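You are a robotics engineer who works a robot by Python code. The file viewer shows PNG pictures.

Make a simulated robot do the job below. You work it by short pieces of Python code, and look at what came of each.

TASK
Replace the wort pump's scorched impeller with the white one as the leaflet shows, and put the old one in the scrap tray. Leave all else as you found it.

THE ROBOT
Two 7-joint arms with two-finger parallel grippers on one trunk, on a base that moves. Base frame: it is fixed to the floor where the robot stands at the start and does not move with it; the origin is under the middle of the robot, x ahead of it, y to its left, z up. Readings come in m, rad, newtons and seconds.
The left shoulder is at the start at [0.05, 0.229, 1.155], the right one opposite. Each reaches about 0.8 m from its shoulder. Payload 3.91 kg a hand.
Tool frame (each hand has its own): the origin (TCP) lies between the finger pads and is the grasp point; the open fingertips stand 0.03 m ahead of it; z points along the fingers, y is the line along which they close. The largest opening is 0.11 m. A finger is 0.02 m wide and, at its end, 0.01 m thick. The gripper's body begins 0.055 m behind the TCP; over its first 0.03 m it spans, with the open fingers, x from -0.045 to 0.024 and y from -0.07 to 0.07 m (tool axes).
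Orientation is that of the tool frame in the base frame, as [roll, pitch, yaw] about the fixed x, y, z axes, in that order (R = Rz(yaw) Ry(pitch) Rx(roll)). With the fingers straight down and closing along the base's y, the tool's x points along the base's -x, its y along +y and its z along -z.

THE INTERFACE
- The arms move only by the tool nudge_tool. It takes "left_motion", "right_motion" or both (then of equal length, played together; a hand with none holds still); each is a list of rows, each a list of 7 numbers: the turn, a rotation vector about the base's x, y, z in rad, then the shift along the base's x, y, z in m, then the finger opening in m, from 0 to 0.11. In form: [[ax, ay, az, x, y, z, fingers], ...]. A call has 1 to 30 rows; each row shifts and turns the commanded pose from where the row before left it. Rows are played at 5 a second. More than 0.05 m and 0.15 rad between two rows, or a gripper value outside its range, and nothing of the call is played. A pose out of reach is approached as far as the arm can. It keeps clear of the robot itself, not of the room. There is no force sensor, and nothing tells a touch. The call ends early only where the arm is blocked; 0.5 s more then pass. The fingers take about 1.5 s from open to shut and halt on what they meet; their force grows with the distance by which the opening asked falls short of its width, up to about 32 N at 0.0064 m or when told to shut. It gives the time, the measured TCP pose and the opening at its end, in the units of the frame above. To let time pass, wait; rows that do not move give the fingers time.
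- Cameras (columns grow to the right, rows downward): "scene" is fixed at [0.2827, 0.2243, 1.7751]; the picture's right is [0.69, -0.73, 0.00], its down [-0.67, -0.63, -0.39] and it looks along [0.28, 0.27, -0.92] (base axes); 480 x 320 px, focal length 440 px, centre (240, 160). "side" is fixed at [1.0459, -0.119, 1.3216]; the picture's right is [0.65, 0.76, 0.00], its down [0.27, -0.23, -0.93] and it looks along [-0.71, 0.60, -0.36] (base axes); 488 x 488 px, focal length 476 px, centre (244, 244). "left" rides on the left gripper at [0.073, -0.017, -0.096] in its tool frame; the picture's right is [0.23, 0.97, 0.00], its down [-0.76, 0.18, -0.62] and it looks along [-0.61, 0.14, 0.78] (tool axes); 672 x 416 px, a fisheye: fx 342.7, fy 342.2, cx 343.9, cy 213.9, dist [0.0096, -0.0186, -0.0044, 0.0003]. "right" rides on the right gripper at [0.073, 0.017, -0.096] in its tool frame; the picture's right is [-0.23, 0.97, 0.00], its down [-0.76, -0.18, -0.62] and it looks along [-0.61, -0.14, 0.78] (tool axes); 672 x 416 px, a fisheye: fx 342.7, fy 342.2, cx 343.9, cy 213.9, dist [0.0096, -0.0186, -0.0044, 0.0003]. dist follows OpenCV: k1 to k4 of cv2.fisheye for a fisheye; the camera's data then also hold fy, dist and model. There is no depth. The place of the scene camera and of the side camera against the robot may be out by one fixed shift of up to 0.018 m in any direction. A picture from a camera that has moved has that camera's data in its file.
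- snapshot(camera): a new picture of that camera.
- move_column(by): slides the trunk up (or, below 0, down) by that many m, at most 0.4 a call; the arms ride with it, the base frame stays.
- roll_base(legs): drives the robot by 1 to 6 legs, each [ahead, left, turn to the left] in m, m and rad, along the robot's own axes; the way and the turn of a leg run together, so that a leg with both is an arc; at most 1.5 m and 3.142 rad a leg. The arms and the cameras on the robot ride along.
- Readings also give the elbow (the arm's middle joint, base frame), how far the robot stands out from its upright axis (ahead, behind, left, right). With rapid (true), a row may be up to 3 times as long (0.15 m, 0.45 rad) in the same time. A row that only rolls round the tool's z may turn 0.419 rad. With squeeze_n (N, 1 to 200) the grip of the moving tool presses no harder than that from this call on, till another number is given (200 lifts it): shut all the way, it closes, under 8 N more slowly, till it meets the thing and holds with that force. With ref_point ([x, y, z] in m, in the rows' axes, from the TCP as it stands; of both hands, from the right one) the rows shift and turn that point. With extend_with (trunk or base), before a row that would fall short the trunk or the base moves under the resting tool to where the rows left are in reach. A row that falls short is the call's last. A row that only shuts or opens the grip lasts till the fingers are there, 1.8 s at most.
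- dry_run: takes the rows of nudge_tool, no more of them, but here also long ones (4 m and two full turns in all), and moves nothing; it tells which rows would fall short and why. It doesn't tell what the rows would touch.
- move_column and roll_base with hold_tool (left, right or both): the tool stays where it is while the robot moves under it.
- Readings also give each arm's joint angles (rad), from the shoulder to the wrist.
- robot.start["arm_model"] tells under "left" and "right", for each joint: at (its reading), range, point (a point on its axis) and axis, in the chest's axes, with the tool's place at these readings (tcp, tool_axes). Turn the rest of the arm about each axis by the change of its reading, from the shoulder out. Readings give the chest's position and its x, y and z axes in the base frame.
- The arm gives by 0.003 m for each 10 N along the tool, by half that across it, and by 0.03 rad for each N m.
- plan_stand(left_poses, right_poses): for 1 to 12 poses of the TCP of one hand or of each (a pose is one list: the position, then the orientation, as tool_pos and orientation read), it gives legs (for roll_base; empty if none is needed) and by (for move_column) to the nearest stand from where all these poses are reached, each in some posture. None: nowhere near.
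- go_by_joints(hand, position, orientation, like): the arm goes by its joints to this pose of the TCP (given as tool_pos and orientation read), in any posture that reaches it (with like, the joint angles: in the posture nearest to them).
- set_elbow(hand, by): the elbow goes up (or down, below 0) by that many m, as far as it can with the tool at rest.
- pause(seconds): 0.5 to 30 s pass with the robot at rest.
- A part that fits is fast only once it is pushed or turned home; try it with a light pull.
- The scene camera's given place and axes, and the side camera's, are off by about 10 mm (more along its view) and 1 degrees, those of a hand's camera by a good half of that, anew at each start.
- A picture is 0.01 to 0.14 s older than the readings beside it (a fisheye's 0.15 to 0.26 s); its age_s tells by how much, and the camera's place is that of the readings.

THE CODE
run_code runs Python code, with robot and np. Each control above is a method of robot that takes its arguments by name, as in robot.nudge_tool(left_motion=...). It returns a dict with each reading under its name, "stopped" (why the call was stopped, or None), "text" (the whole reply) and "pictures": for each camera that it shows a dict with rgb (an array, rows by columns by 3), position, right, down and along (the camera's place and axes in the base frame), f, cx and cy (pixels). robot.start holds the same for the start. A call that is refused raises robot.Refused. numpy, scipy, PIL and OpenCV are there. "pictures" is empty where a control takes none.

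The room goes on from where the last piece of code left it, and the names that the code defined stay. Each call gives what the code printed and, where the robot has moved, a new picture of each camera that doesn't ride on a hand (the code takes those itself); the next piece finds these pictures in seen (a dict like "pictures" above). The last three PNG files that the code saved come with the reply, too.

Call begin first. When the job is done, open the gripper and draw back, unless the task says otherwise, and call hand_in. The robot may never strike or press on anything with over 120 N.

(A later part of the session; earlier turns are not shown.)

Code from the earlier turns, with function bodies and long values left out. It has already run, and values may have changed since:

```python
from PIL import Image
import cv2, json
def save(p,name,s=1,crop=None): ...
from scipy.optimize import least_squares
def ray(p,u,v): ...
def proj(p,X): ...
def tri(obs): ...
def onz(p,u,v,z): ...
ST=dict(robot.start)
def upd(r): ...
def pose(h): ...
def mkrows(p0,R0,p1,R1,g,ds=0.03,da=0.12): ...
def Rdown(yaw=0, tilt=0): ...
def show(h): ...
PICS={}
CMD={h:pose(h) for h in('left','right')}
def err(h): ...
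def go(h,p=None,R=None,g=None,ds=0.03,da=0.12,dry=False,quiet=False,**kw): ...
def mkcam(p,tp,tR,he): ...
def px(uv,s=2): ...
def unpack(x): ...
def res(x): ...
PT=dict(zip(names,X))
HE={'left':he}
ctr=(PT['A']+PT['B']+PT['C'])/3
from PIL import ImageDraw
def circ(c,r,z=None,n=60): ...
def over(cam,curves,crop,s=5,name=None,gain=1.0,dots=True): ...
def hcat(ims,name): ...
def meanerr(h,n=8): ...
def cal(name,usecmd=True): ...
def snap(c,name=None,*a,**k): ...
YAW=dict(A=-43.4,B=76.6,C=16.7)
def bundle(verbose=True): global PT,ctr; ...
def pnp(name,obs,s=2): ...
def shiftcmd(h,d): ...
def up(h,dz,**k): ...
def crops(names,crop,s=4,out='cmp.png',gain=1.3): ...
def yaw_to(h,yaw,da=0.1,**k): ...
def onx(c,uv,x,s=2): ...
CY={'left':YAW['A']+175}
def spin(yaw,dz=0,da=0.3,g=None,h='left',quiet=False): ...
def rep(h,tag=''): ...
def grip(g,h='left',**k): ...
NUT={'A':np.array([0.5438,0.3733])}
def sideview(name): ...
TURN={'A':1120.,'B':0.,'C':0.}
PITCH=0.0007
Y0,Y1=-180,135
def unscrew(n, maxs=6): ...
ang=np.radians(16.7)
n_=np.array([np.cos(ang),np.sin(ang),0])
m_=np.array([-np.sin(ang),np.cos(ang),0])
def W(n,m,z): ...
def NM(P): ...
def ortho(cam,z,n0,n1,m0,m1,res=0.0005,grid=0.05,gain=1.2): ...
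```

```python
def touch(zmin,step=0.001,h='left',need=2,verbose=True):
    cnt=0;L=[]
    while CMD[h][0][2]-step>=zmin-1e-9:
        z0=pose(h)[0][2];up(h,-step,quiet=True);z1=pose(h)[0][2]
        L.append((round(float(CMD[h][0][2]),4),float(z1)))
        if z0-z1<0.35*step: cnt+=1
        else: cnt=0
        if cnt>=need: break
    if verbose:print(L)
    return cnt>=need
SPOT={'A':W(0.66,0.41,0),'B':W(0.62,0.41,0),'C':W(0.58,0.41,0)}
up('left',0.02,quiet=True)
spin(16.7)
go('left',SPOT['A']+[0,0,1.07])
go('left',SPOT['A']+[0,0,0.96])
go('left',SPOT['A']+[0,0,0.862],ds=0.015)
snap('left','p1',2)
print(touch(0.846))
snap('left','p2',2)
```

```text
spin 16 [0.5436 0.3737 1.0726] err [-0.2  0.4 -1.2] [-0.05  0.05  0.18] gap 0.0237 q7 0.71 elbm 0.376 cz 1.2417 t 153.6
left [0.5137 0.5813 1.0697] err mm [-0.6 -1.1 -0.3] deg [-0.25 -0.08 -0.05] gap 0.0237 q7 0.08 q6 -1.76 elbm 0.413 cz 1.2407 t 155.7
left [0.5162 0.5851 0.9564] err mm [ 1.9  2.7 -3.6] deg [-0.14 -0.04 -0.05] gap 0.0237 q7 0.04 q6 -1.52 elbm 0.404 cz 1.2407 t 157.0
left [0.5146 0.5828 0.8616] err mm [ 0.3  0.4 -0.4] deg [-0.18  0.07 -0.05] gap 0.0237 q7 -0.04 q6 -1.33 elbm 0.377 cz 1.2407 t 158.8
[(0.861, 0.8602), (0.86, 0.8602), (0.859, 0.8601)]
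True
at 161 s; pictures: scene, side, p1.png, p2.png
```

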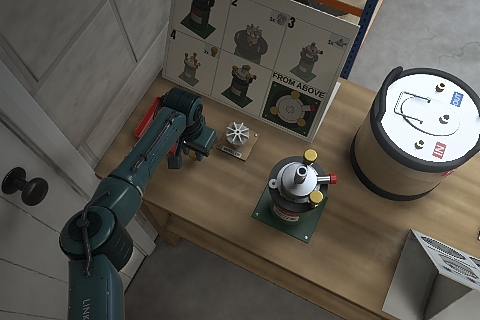

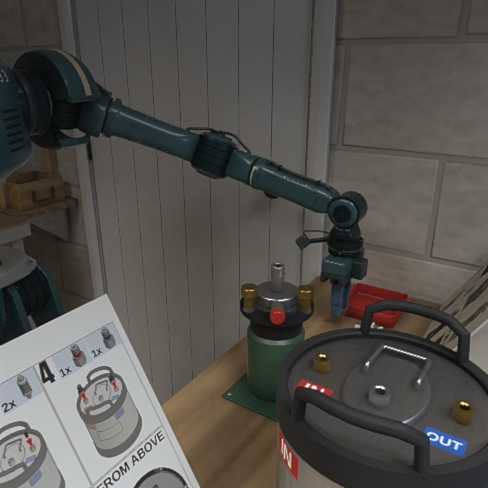

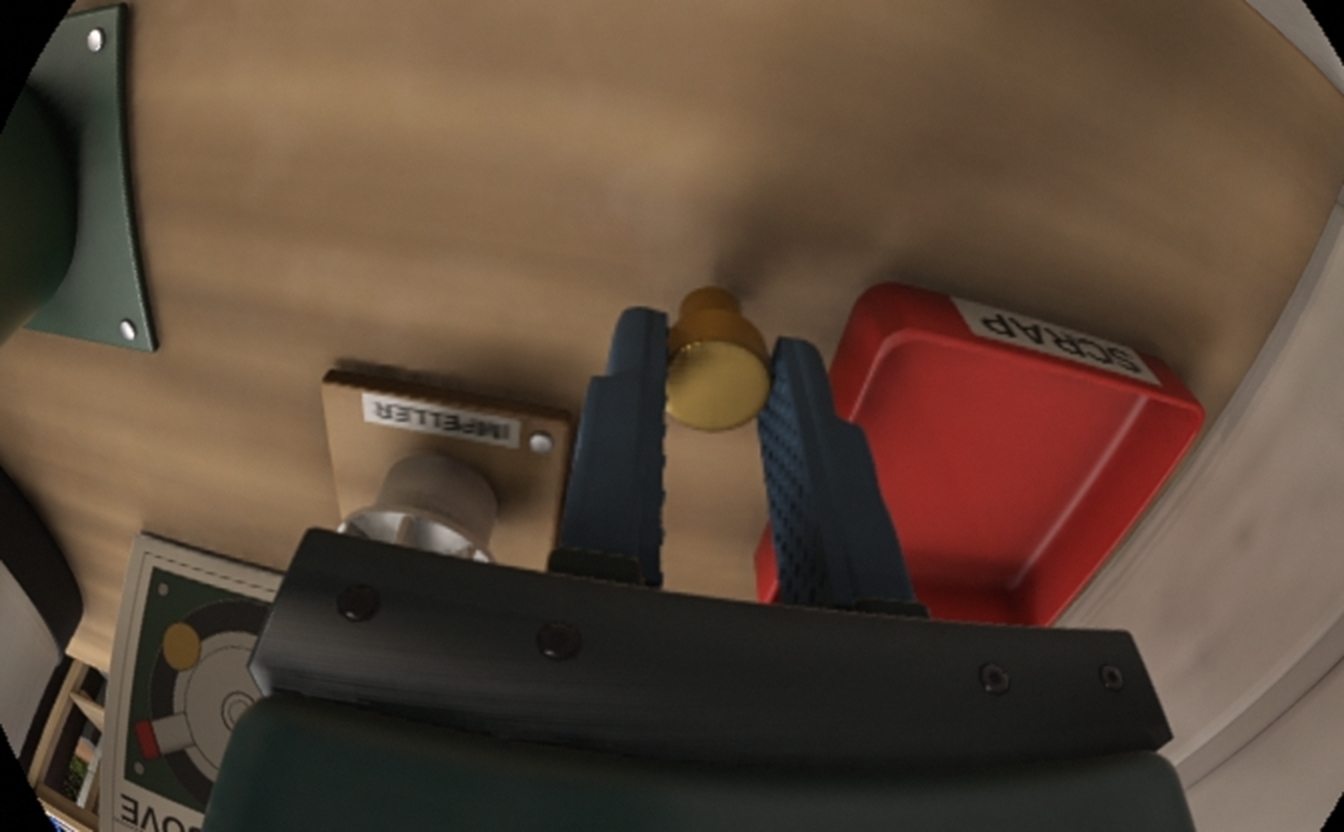

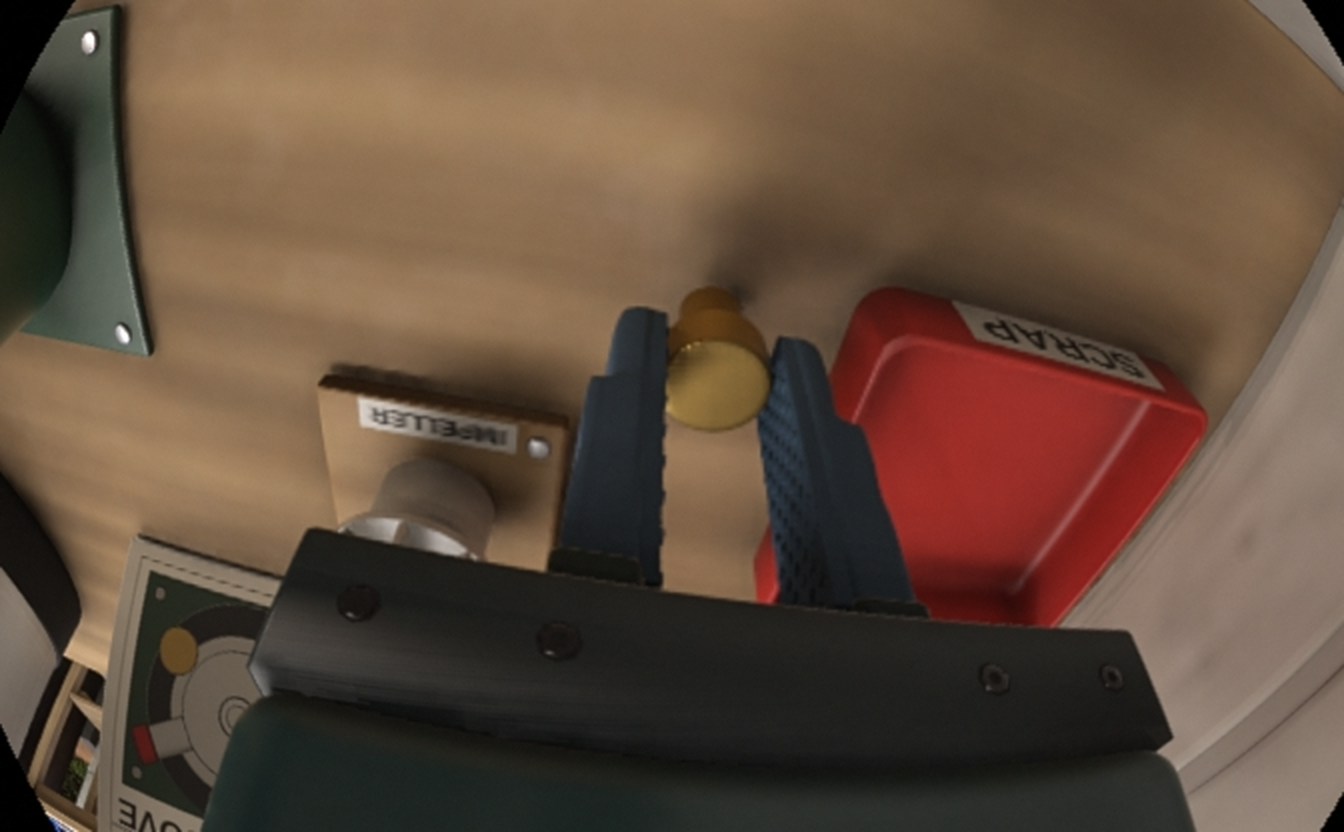

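```python
def gray(p): return cv2.GaussianBlur(cv2.cvtColor(np.ascontiguousarray(p['rgb']).astype(np.uint8),cv2.COLOR_RGB2GRAY),(0,0),0.8)
def bgmask(half=0):
    M=np.zeros((416,672),np.uint8);M[15:250,25:645]=255;M[125:,255-half:465+half]=0;M[230:,:170]=0;return M
def flow(p,q,M=None):
    M=bgmask() if M is None else M
    a,b=gray(p),gray(q)
    pts=cv2.goodFeaturesToTrack(a,80,0.03,8,mask=M)
    p2,st,er=cv2.calcOpticalFlowPyrLK(a,b,pts,None,winSize=(17,17),maxLevel=2)
    ok=st.ravel()==1;return pts[ok,0],p2[ok,0]
def vo(p,q,z=0.803,M=None):
    # translation of the tool between two pictures, with features taken to lie near height z
    a,b=flow(p,q,M);c=mkcam(p,*p['cmd'],HE[p['hand']])
    X=np.array([onz(c,u,v,z) for u,v in a]);ok=np.linalg.norm(X-c['position'],axis=1)<0.45;X=X[ok];b=b[ok]
    r=least_squares(lambda t:(proj(c,X-t/1000)-b).ravel(),np.zeros(3),loss='soft_l1',f_scale=0.2)
    return r.x
print(vo(PICS['p1'],PICS['p2']))
def vtouch(zmin,step=0.001,z=0.803,M=None,need=2):
    p=snap('left');p0=p;cnt=0
    while CMD['left'][0][2]-step>=zmin-1e-9:
        up('left',-step,quiet=True);q=snap('left');d=vo(p,q,z,M);p=q
        print('cmd z %.4f read %.4f vo'%(CMD['left'][0][2],pose('left')[0][2]),np.round(d,2))
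        cnt=cnt+1 if -d[2]<0.35*step*1000 else 0
        if cnt>=need:return True
    return False
print(vtouch(0.846));snap('left','p3',2)
```

```text
[-0.0942  0.2092 -2.7149]
cmd z 0.8580 read 0.8569 vo [ 0.02  0.15 -1.87]
cmd z 0.8570 read 0.8559 vo [-0.85  0.78 -1.38]
cmd z 0.8560 read 0.8545 vo [ 0.36  0.32 -0.49]
cmd z 0.8550 read 0.8534 vo [-0.12 -0.03 -1.52]
cmd z 0.8540 read 0.8531 vo [-0.    0.09 -0.22]
cmd z 0.8530 read 0.8529 vo [ 0.11 -0.3  -1.54]
cmd z 0.8520 read 0.8516 vo [ 0.59 -0.54 -0.36]
cmd z 0.8510 read 0.8505 vo [ 0.24 -0.28 -1.3 ]
cmd z 0.8500 read 0.8505 vo [-0.26  0.41  0.01]
cmd z 0.8490 read 0.8504 vo [-0.03  0.03  0.02]
True
at 172 s; pictures: scene, side, p3.png
```

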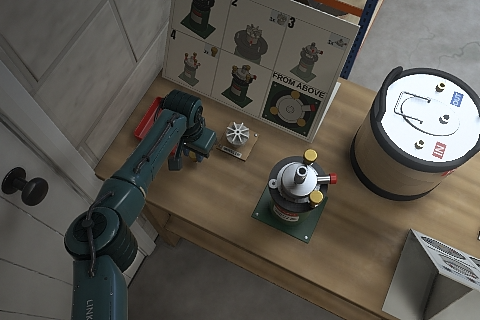

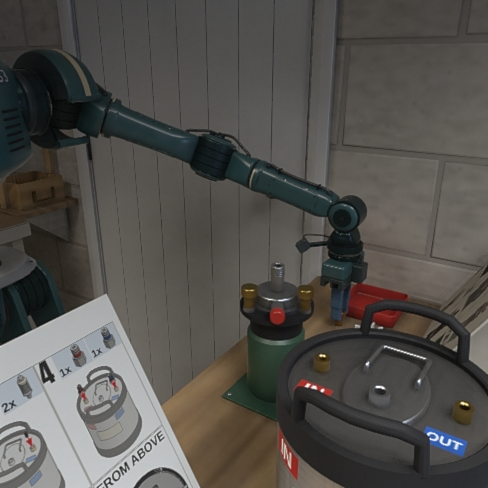

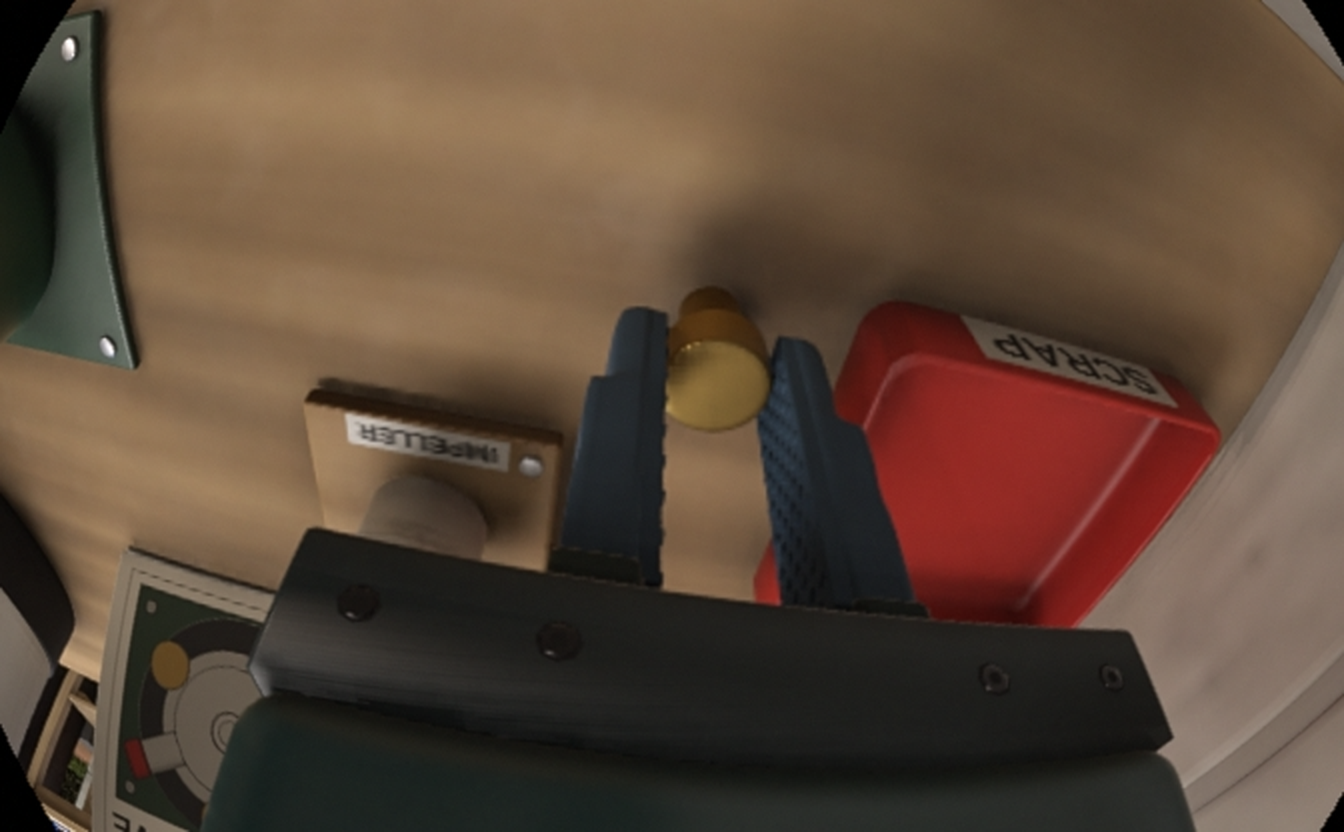

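```python
up('left',-0.0012,quiet=True);q=snap('left');d=vo(PICS['p3'],q);print(d)
if d[2]>-0.4:
    go('left',SPOT['A']+[0,0,0.8503])
    go('left',g=0.026,quiet=True)
    go('left',g=0.034)
    snap('left','p4',2)
    up('left',0.04,ds=0.01)
    snap('left','p5',2)
```

```text
[ 0.0372 -0.0493  0.0924]
left [0.5151 0.5835 0.8505] err mm [0.8 1.1 0.2] deg [-0.25 -0.08 -0.05] gap 0.0237 q7 -0.07 q6 -1.31 elbm 0.373 cz 1.2428 t 173.2
left [0.5138 0.5846 0.8494] err mm [-0.5  2.2 -0.9] deg [-0.28  0.03 -0.05] gap 0.0336 q7 -0.07 q6 -1.31 elbm 0.373 cz 1.2412 t 174.7
left [0.5132 0.585  0.8902] err mm [-1.1  2.6 -0.1] deg [-0.28  0.03  0.01] gap 0.0336 q7 -0.01 q6 -1.38 elbm 0.391 cz 1.2406 t 176.8
at 177 s; pictures: scene, side, p4.png, p5.png
```

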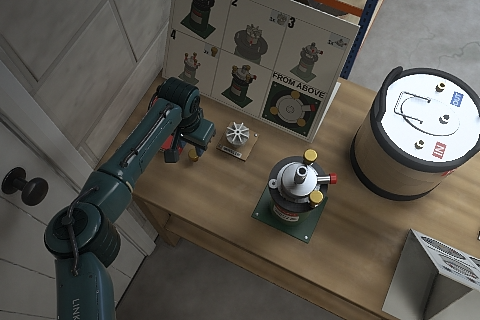

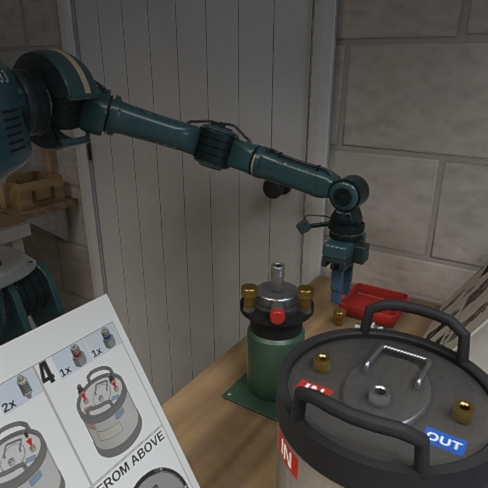

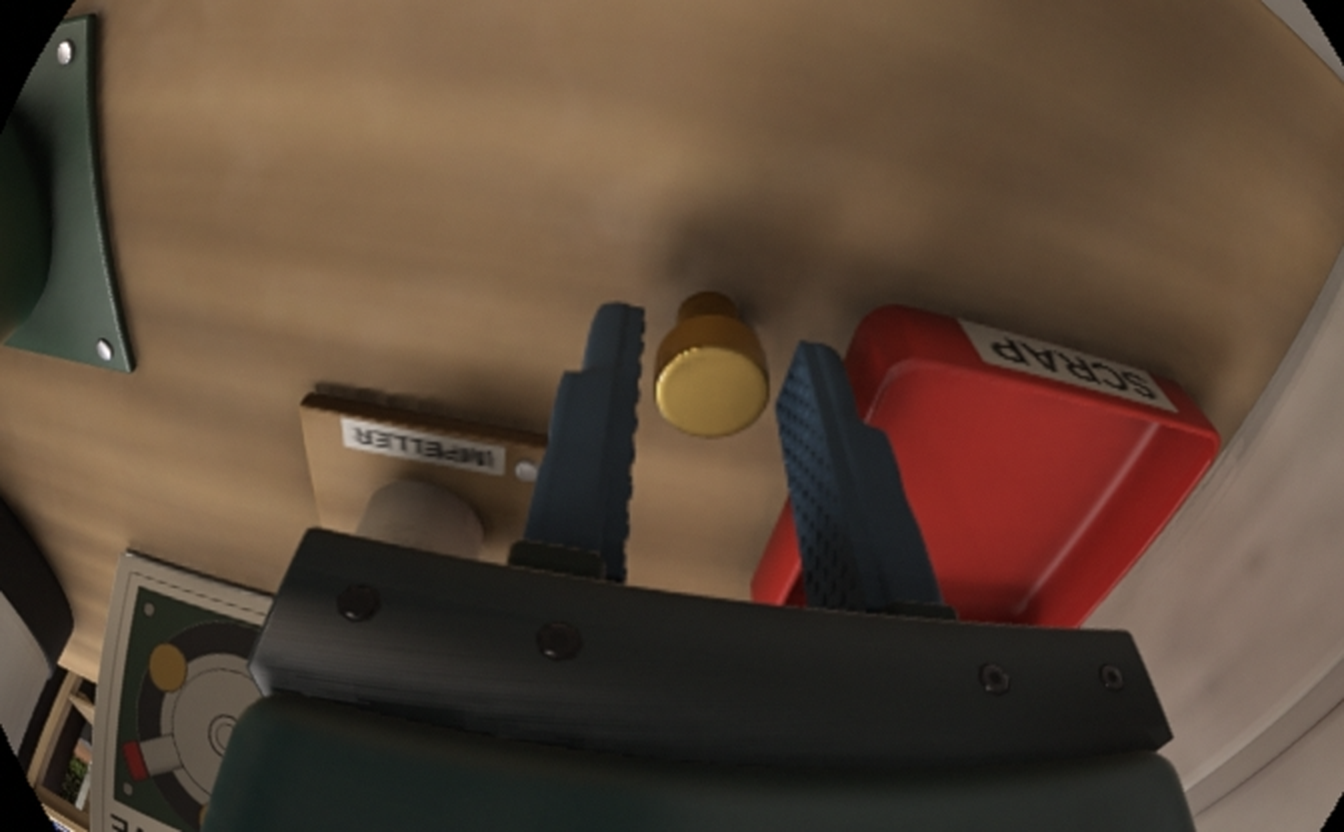

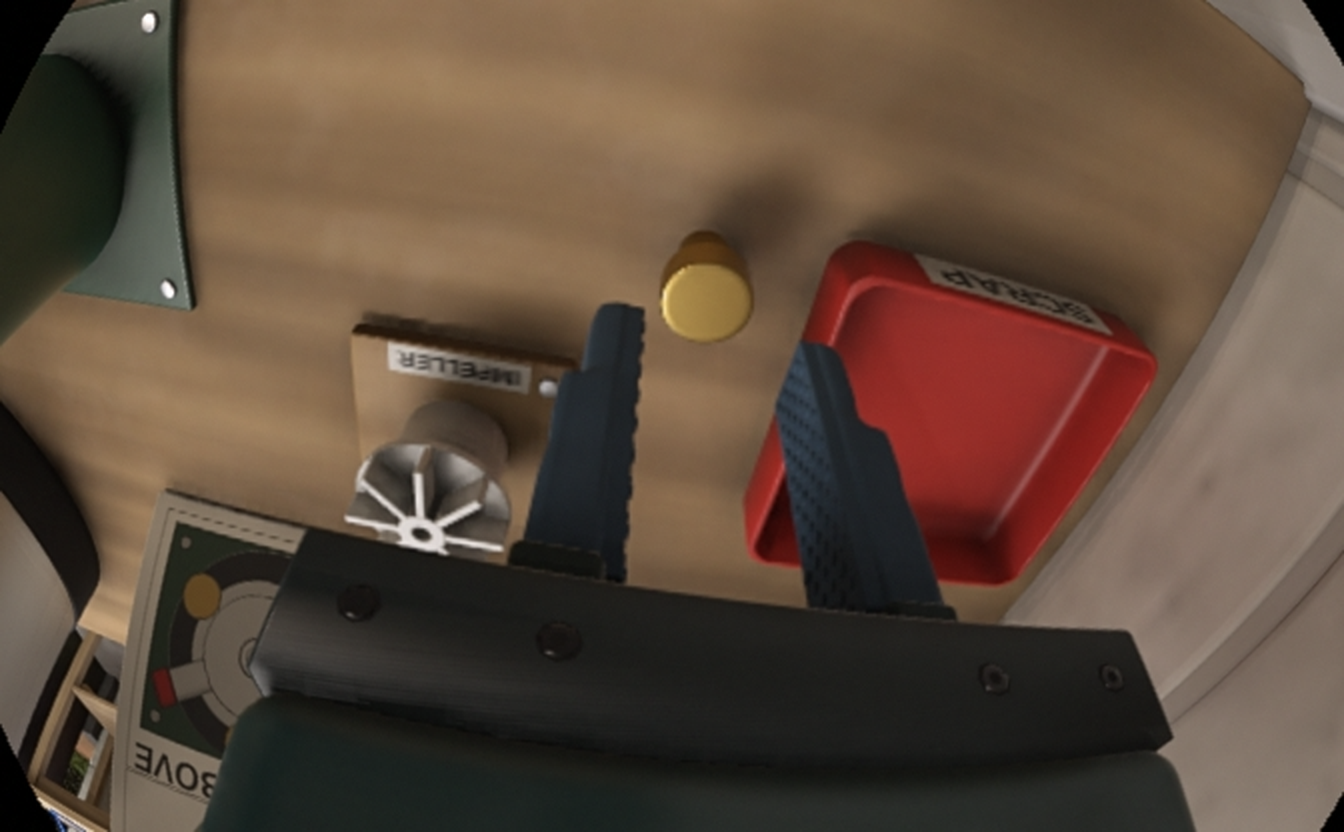

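```python
NUT['B']=np.array([0.5676,0.2941]);NUT['C']=np.array([0.6242,0.3542])
def nuttop(name,guess=(717,386),zt=0.0185,draw=None):
    pass
go('left',SPOT['A']+[0,0,1.07],quiet=True)
go('left',[*NUT['B'],1.07],g=0.034)
spin(YAW['B'])
go('left',[*NUT['B'],1.035],quiet=True)
snap('left','b1',2)
c=cal('b1')
over(c,[circ([*NUT['B'],0.998],0.012),circ(ctr,0.0102,1.023)],(270,100,440,290),5,'o1.png',1.3)
```

```text
left [0.5645 0.2955 1.0718] err mm [-3.1  1.4  1.8] deg [0.02 0.06 0.06] gap 0.0336 q7 0.89 q6 -1.80 elbm 0.334 cz 1.2442 t 181.4
spin 76 [0.5663 0.293  1.0699] err [-1.3 -1.1 -0.1] [-0.09  0.12  0.38] gap 0.0336 q7 1.93 elbm 0.331 cz 1.2386 t 182.5
at 184 s; pictures: scene, side, b1.png, o1.png
```

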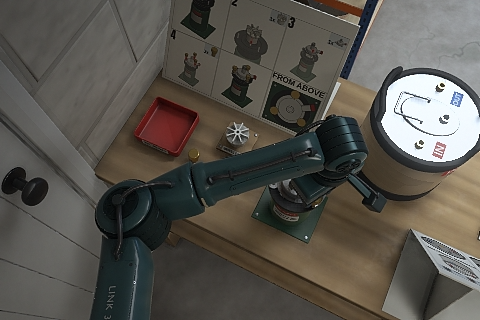

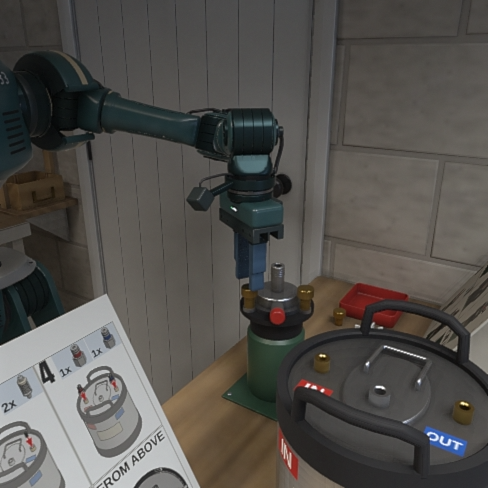

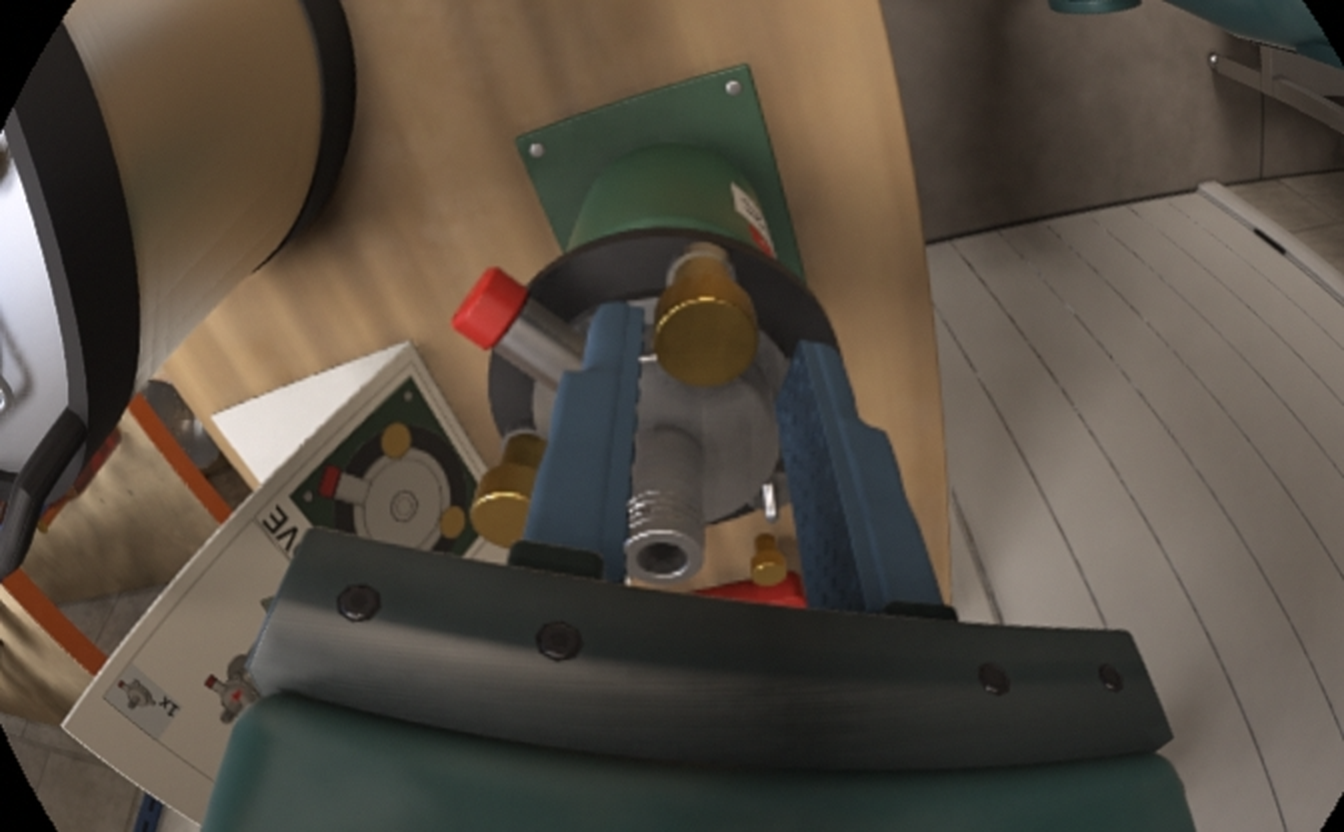

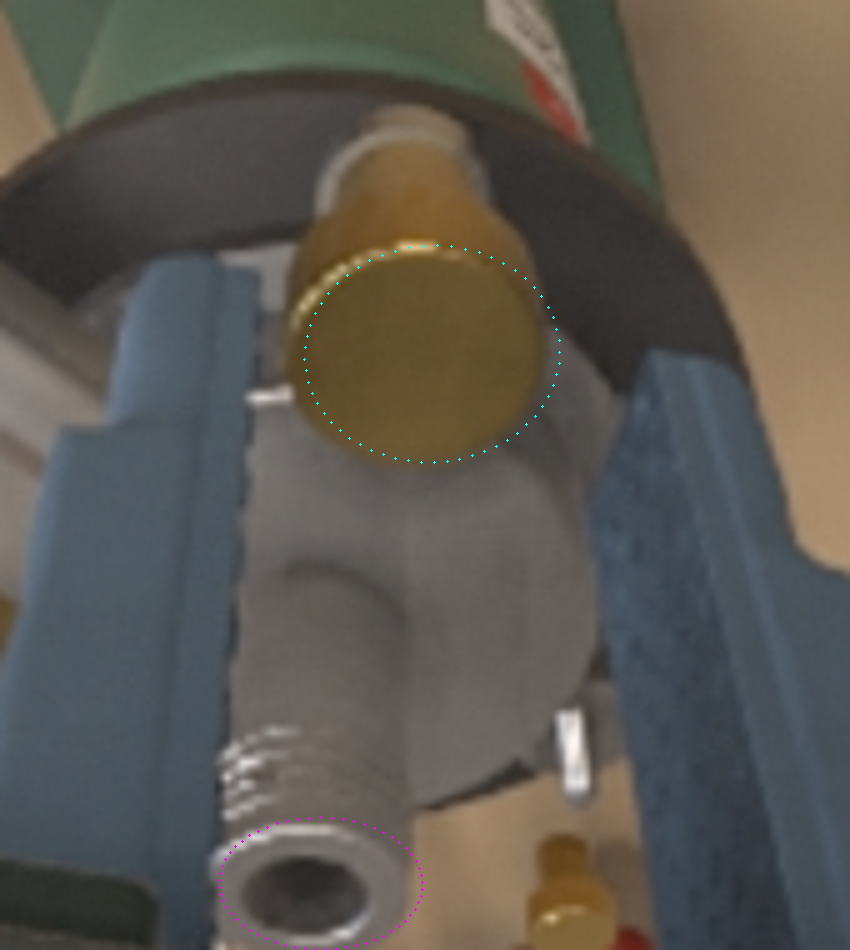

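```python
NUT['B']=NUT['B']+np.array([0.0007,-0.0002])
go('left',[*NUT['B'],1.035],g=0.032,quiet=True)
spin(Y0)
fr=unscrew('B',7)
snap('left','b2',2)
```

```text
spin -180 [0.5683 0.2954 1.0327] err [ 0.   1.5 -2.3] [ 0.26  0.06 -0.06] gap 0.0324 q7 -2.55 elbm 0.338 cz 1.2422 t 188.0
B turns 0.88 z 1.0154 1.016 err [-1. -1. -2.] pull [0. 0. 0.] gap 0.0238 0.0238 t 194.9
B turns 1.75 z 1.0168 1.0176 err [-1.1  0.5 -1. ] pull [0. 0. 0.] gap 0.0238 0.0238 t 206.8
B turns 2.62 z 1.0167 1.0181 err [ 0.1  0.9 -1.1] pull [0. 0. 0.] gap 0.0237 0.0237 t 218.9
B turns 3.50 z 1.0185 1.0185 err [-1.3 -0.3 -1.3] pull [0. 0. 0.] gap 0.0236 0.0236 t 231.4
B turns 4.38 z 1.0179 1.0205 err [ 0.1 -0.5  0. ] pull [-0.5  0.9  0.6] gap 0.0239 0.0239 t 243.4
FREE?
at 244 s; pictures: scene, side, b2.png
```

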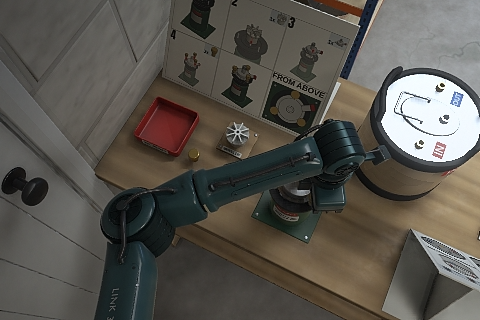

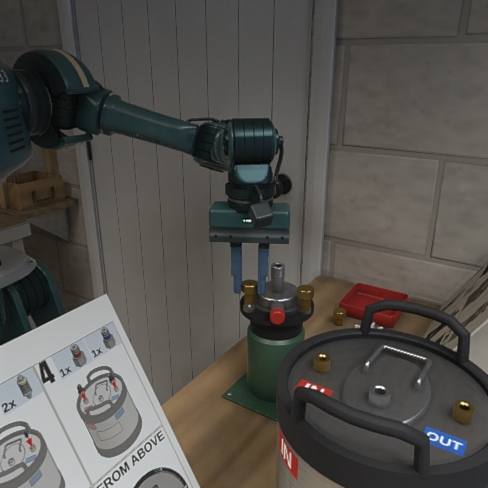

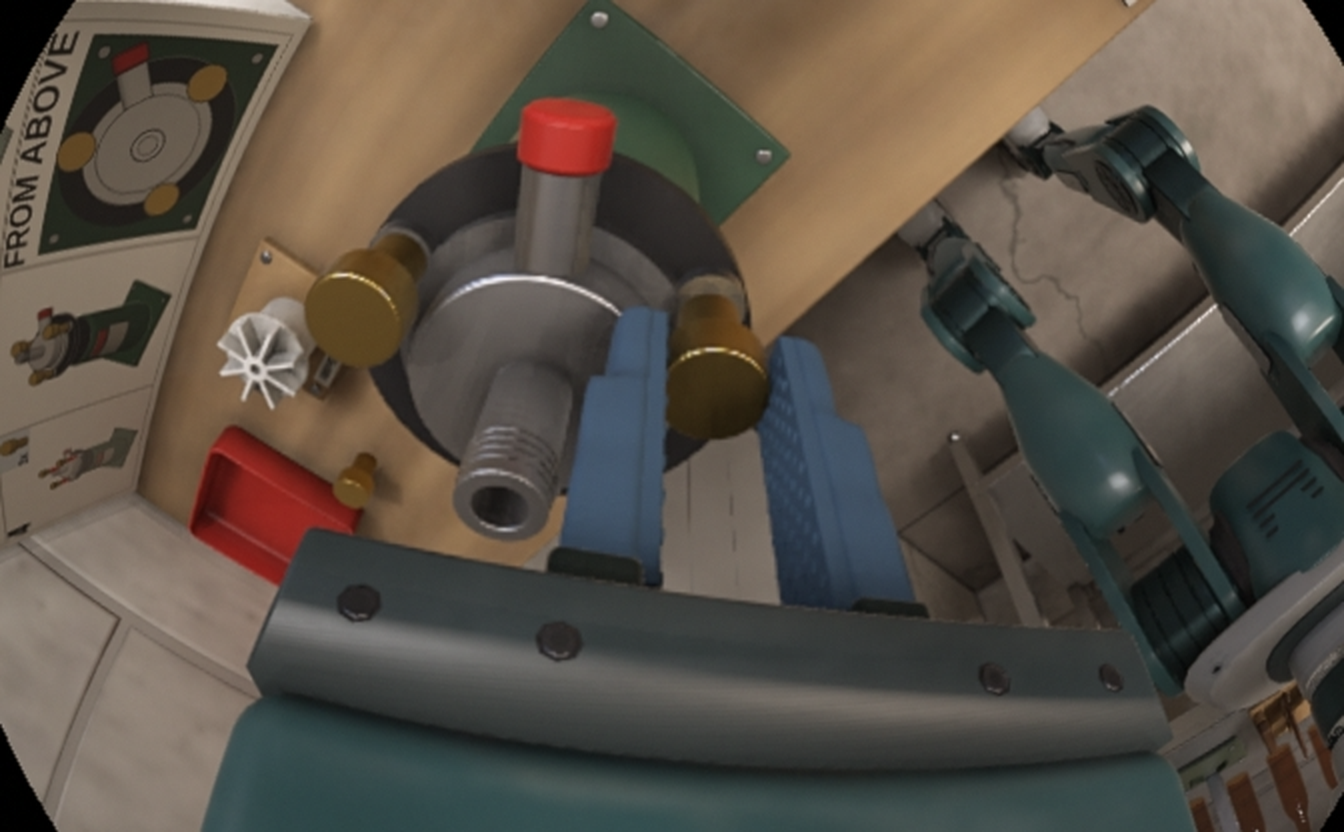

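```python
up('left',0.002);q=snap('left');d=vo(PICS['b2'],q,0.9);print(d)
if d[2]>0.8:
    up('left',0.004,ds=0.002)
    if err('left')[0][2]>-3.5:
        up('left',0.024,ds=0.004);snap('left','b3',2)
else: up('left',-0.005)
```

```text
left [0.5684 0.2937 1.0226] err mm [ 0.1 -0.2 -2.9] deg [-0.43 -0.38  0.42] gap 0.0239 q7 2.92 q6 -1.77 elbm 0.329 cz 1.2413 t 244.4
[0.2955 0.2046 1.4633]
left [0.5677 0.2948 1.0286] err mm [-0.6  0.9 -0.9] deg [-0.02 -0.06  0.6 ] gap 0.0239 q7 2.92 q6 -1.79 elbm 0.330 cz 1.2414 t 246.0
left [0.5692 0.2948 1.0525] err mm [ 0.9  0.9 -1. ] deg [-0.18 -0.23  0.37] gap 0.0239 q7 2.92 q6 -1.83 elbm 0.325 cz 1.2413 t 247.6
at 248 s; pictures: scene, side, b3.png
```

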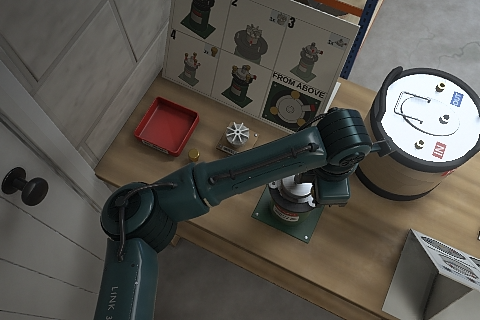

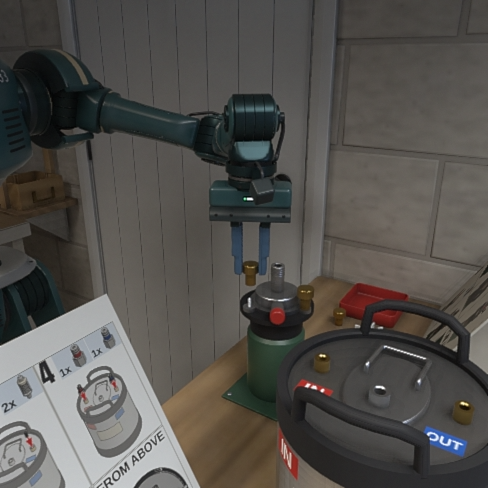

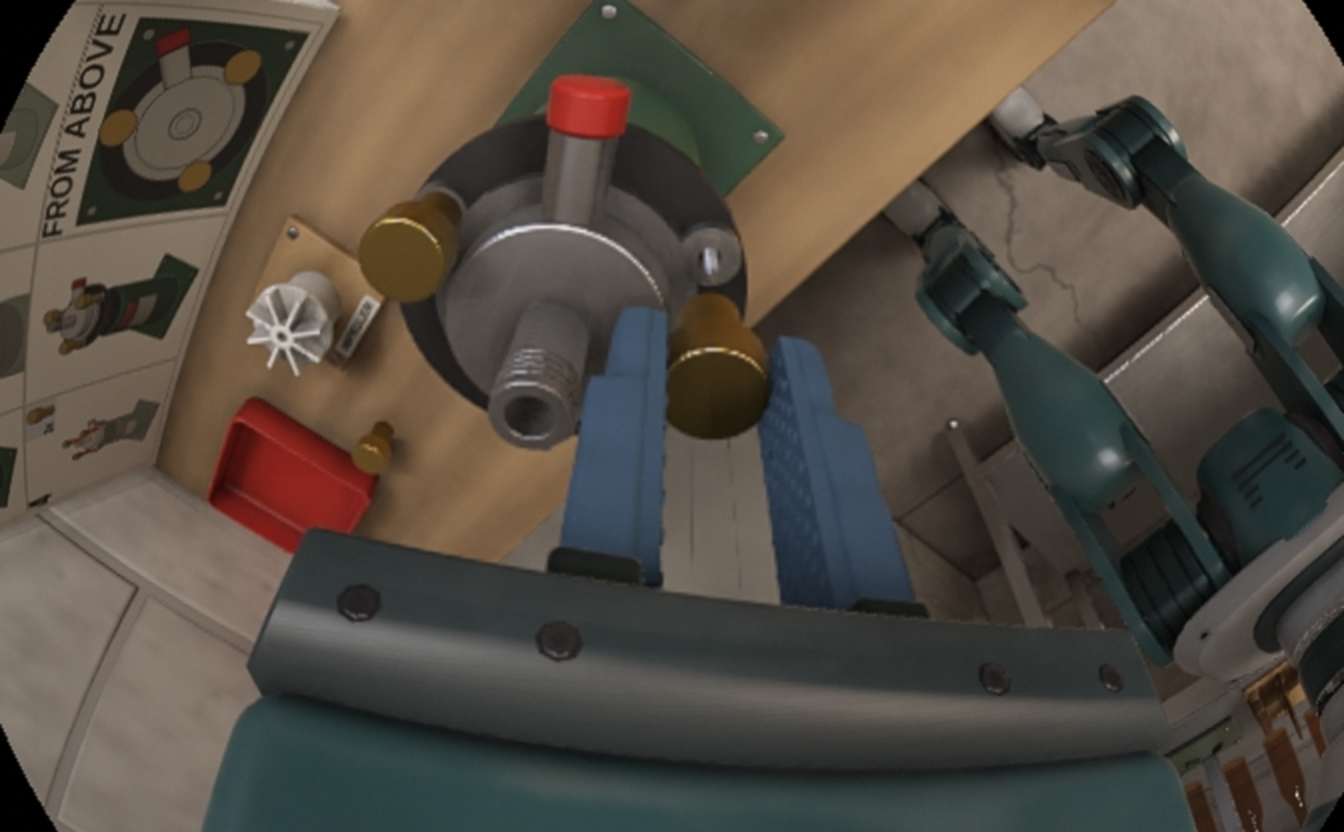

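```python
PUT={'A':0.8503}
def putnut(n):
    go('left',[*CMD['left'][0][:2],1.075],quiet=True)
    spin(16.7,quiet=True)
    go('left',SPOT[n]+[0,0,1.07],quiet=True)
    go('left',SPOT[n]+[0,0,0.92])
    go('left',SPOT[n]+[0,0,0.855],ds=0.012)
    ok=vtouch(0.843,need=3)
    snap('left','p'+n+'1',2)
    if not ok: print('no touch');return
    up('left',0.0025,quiet=True);PUT[n]=CMD['left'][0][2];print(PUT)
    go('left',g=0.026,quiet=True)
    go('left',g=0.034,quiet=True)
    snap('left','p'+n+'2',2)
    up('left',0.04,ds=0.01)
    snap('left','p'+n+'3',2)
putnut('B')
```

```text
left [0.4737 0.5697 0.918 ] err mm [-2.3 -1.2 -2. ] deg [-0.1   0.03  0.47] gap 0.0239 q7 0.16 q6 -1.40 elbm 0.436 cz 1.2436 t 254.7
left [0.4758 0.5714 0.8542] err mm [-0.2  0.5 -0.8] deg [-0.1   0.03  0.47] gap 0.0239 q7 0.09 q6 -1.27 elbm 0.417 cz 1.2435 t 256.3
cmd z 0.8540 read 0.8522 vo [ 0.9   0.57 -1.15]
cmd z 0.8530 read 0.8519 vo [-0.16  0.28 -0.26]
cmd z 0.8520 read 0.8507 vo [ 0.74 -1.03 -1.55]
cmd z 0.8510 read 0.8499 vo [-1.46  0.11 -0.57]
cmd z 0.8500 read 0.8490 vo [ 0.02 -0.2  -1.31]
cmd z 0.8490 read 0.8490 vo [ 0.03  0.09 -0.04]
cmd z 0.8480 read 0.8490 vo [ 0.06 -0.04 -0.01]
cmd z 0.8470 read 0.8490 vo [ 0.11  0.24 -0.05]
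{'A': 0.8503, 'B': np.float64(0.8494999999999999)}
left [0.4748 0.5744 0.8869] err mm [-1.2  3.5 -2.6] deg [-0.07 -0.08  0.24] gap 0.0336 q7 0.13 q6 -1.33 elbm 0.430 cz 1.2415 t 268.8
at 269 s; pictures: scene, side, pB1.png, pB2.png, pB3.png
```

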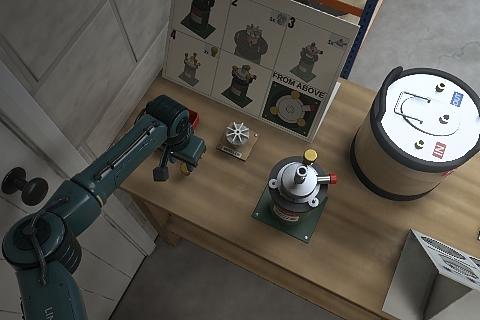

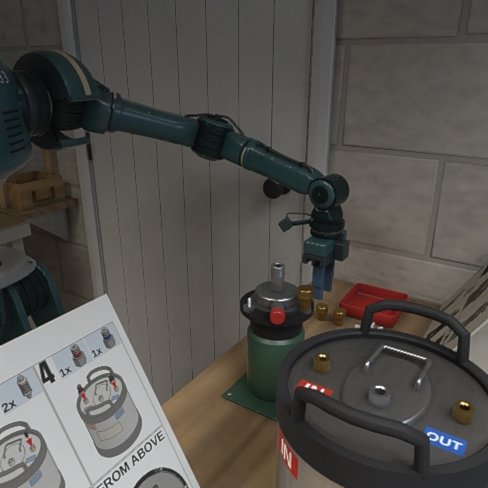

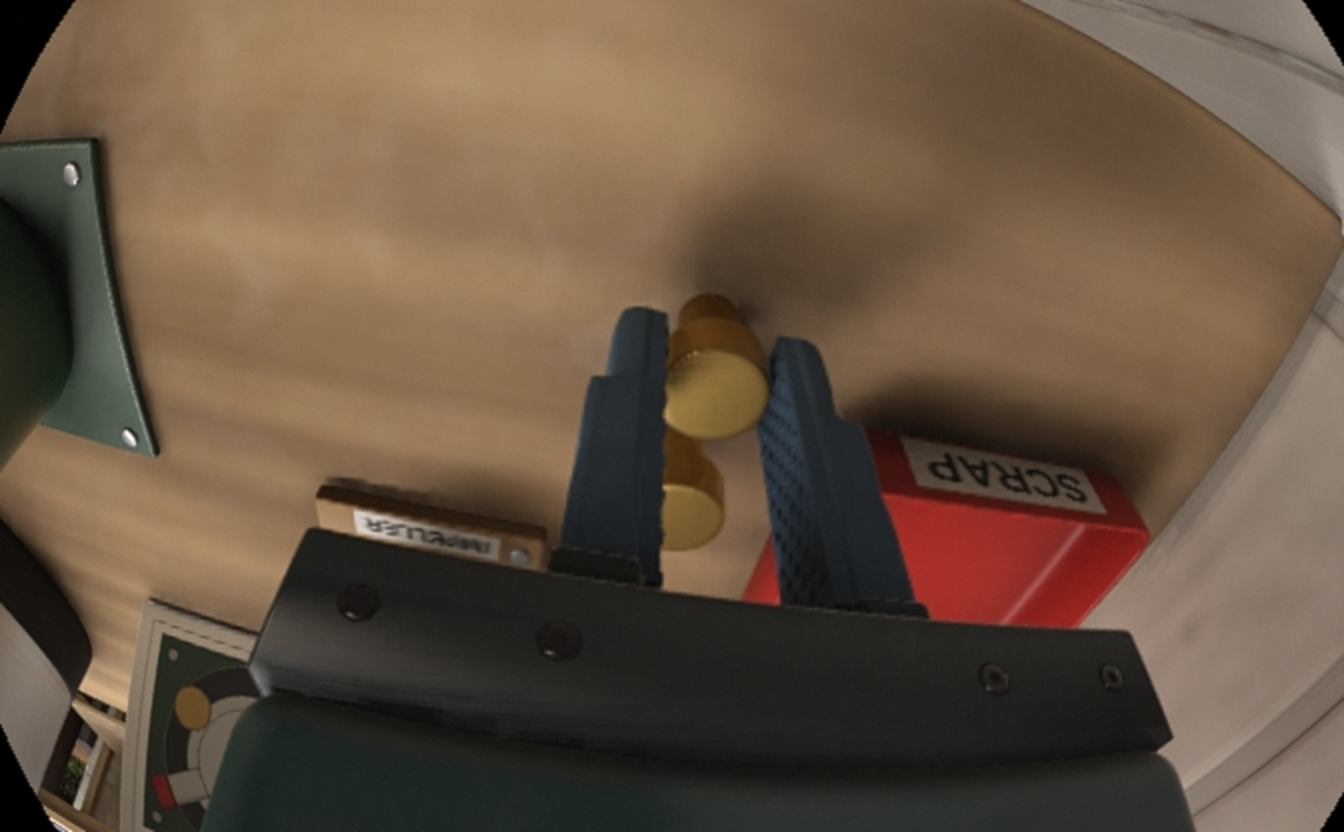

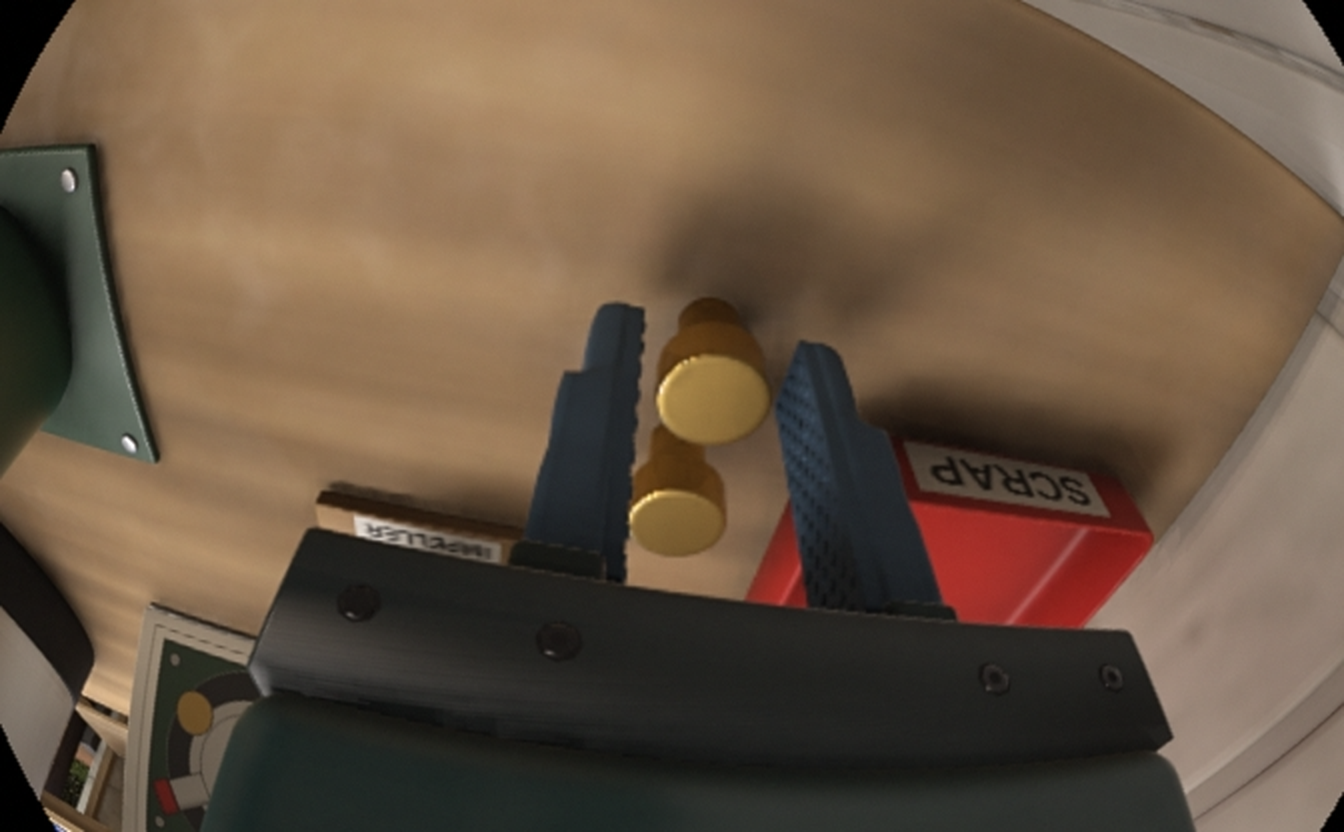

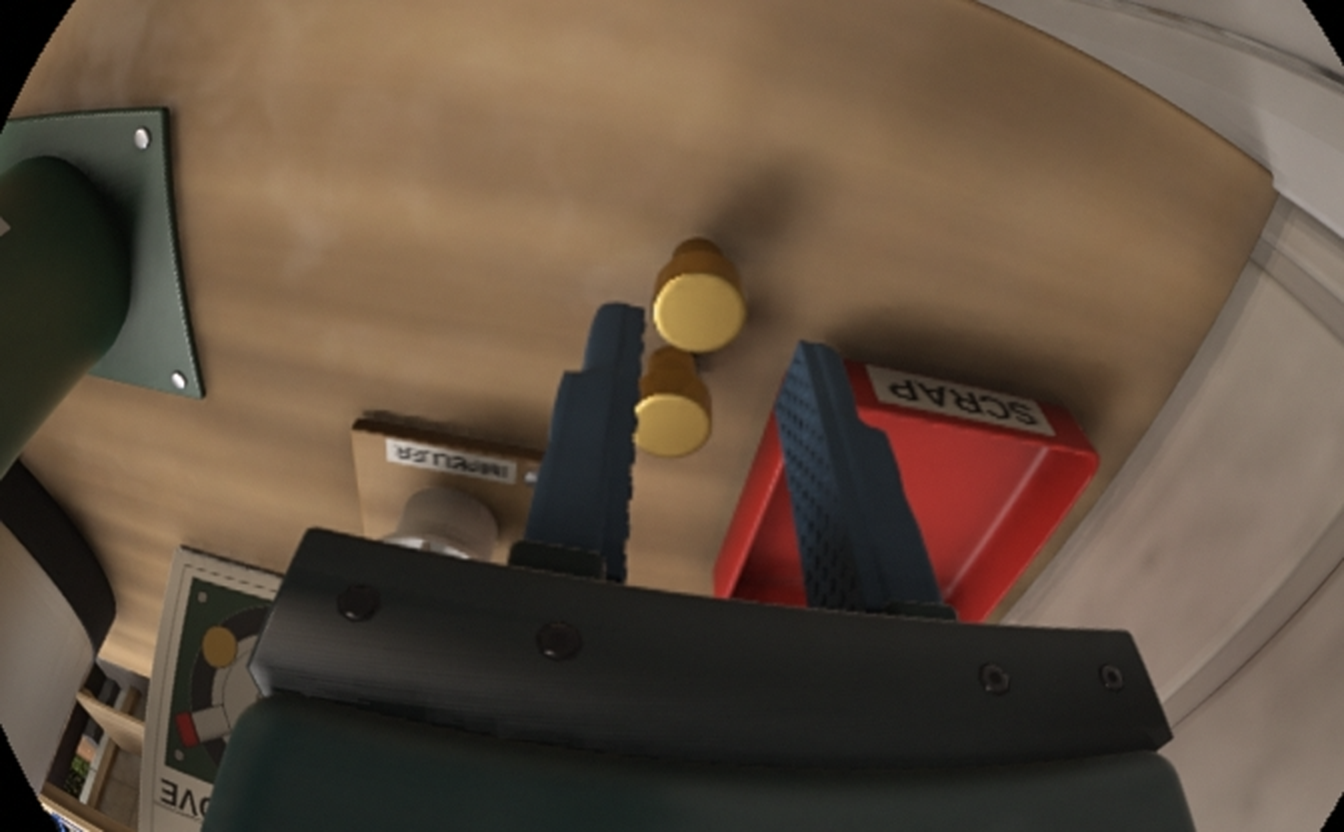

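```python
go('left',SPOT['B']+[0,0,1.07],quiet=True)
go('left',[*NUT['C'],1.07],g=0.032)
spin(Y0)
go('left',[*NUT['C'],1.035])
snap('left','cc1',2)
over(cal('cc1'),[circ([*NUT['C'],0.998],0.012),circ(ctr,0.0102,1.023)],(270,100,440,290),5,'o1.png',1.3)
```

```text
left [0.6238 0.3551 1.0686] err mm [-0.4  0.9 -1.4] deg [-0.12  0.08  0.29] gap 0.0325 q7 0.58 q6 -1.73 elbm 0.305 cz 1.2398 t 273.3
spin -180 [0.6253 0.355  1.0701] err [1.1 0.8 0.1] [-0.03  0.06  0.11] gap 0.0325 q7 -2.84 elbm 0.309 cz 1.236 t 276.1
left [0.6257 0.3558 1.0358] err mm [1.5 1.6 0.8] deg [-0.03  0.06  0.11] gap 0.0325 q7 -2.85 q6 -1.62 elbm 0.312 cz 1.236 t 277.0
at 277 s; pictures: scene, side, cc1.png, o1.png
```

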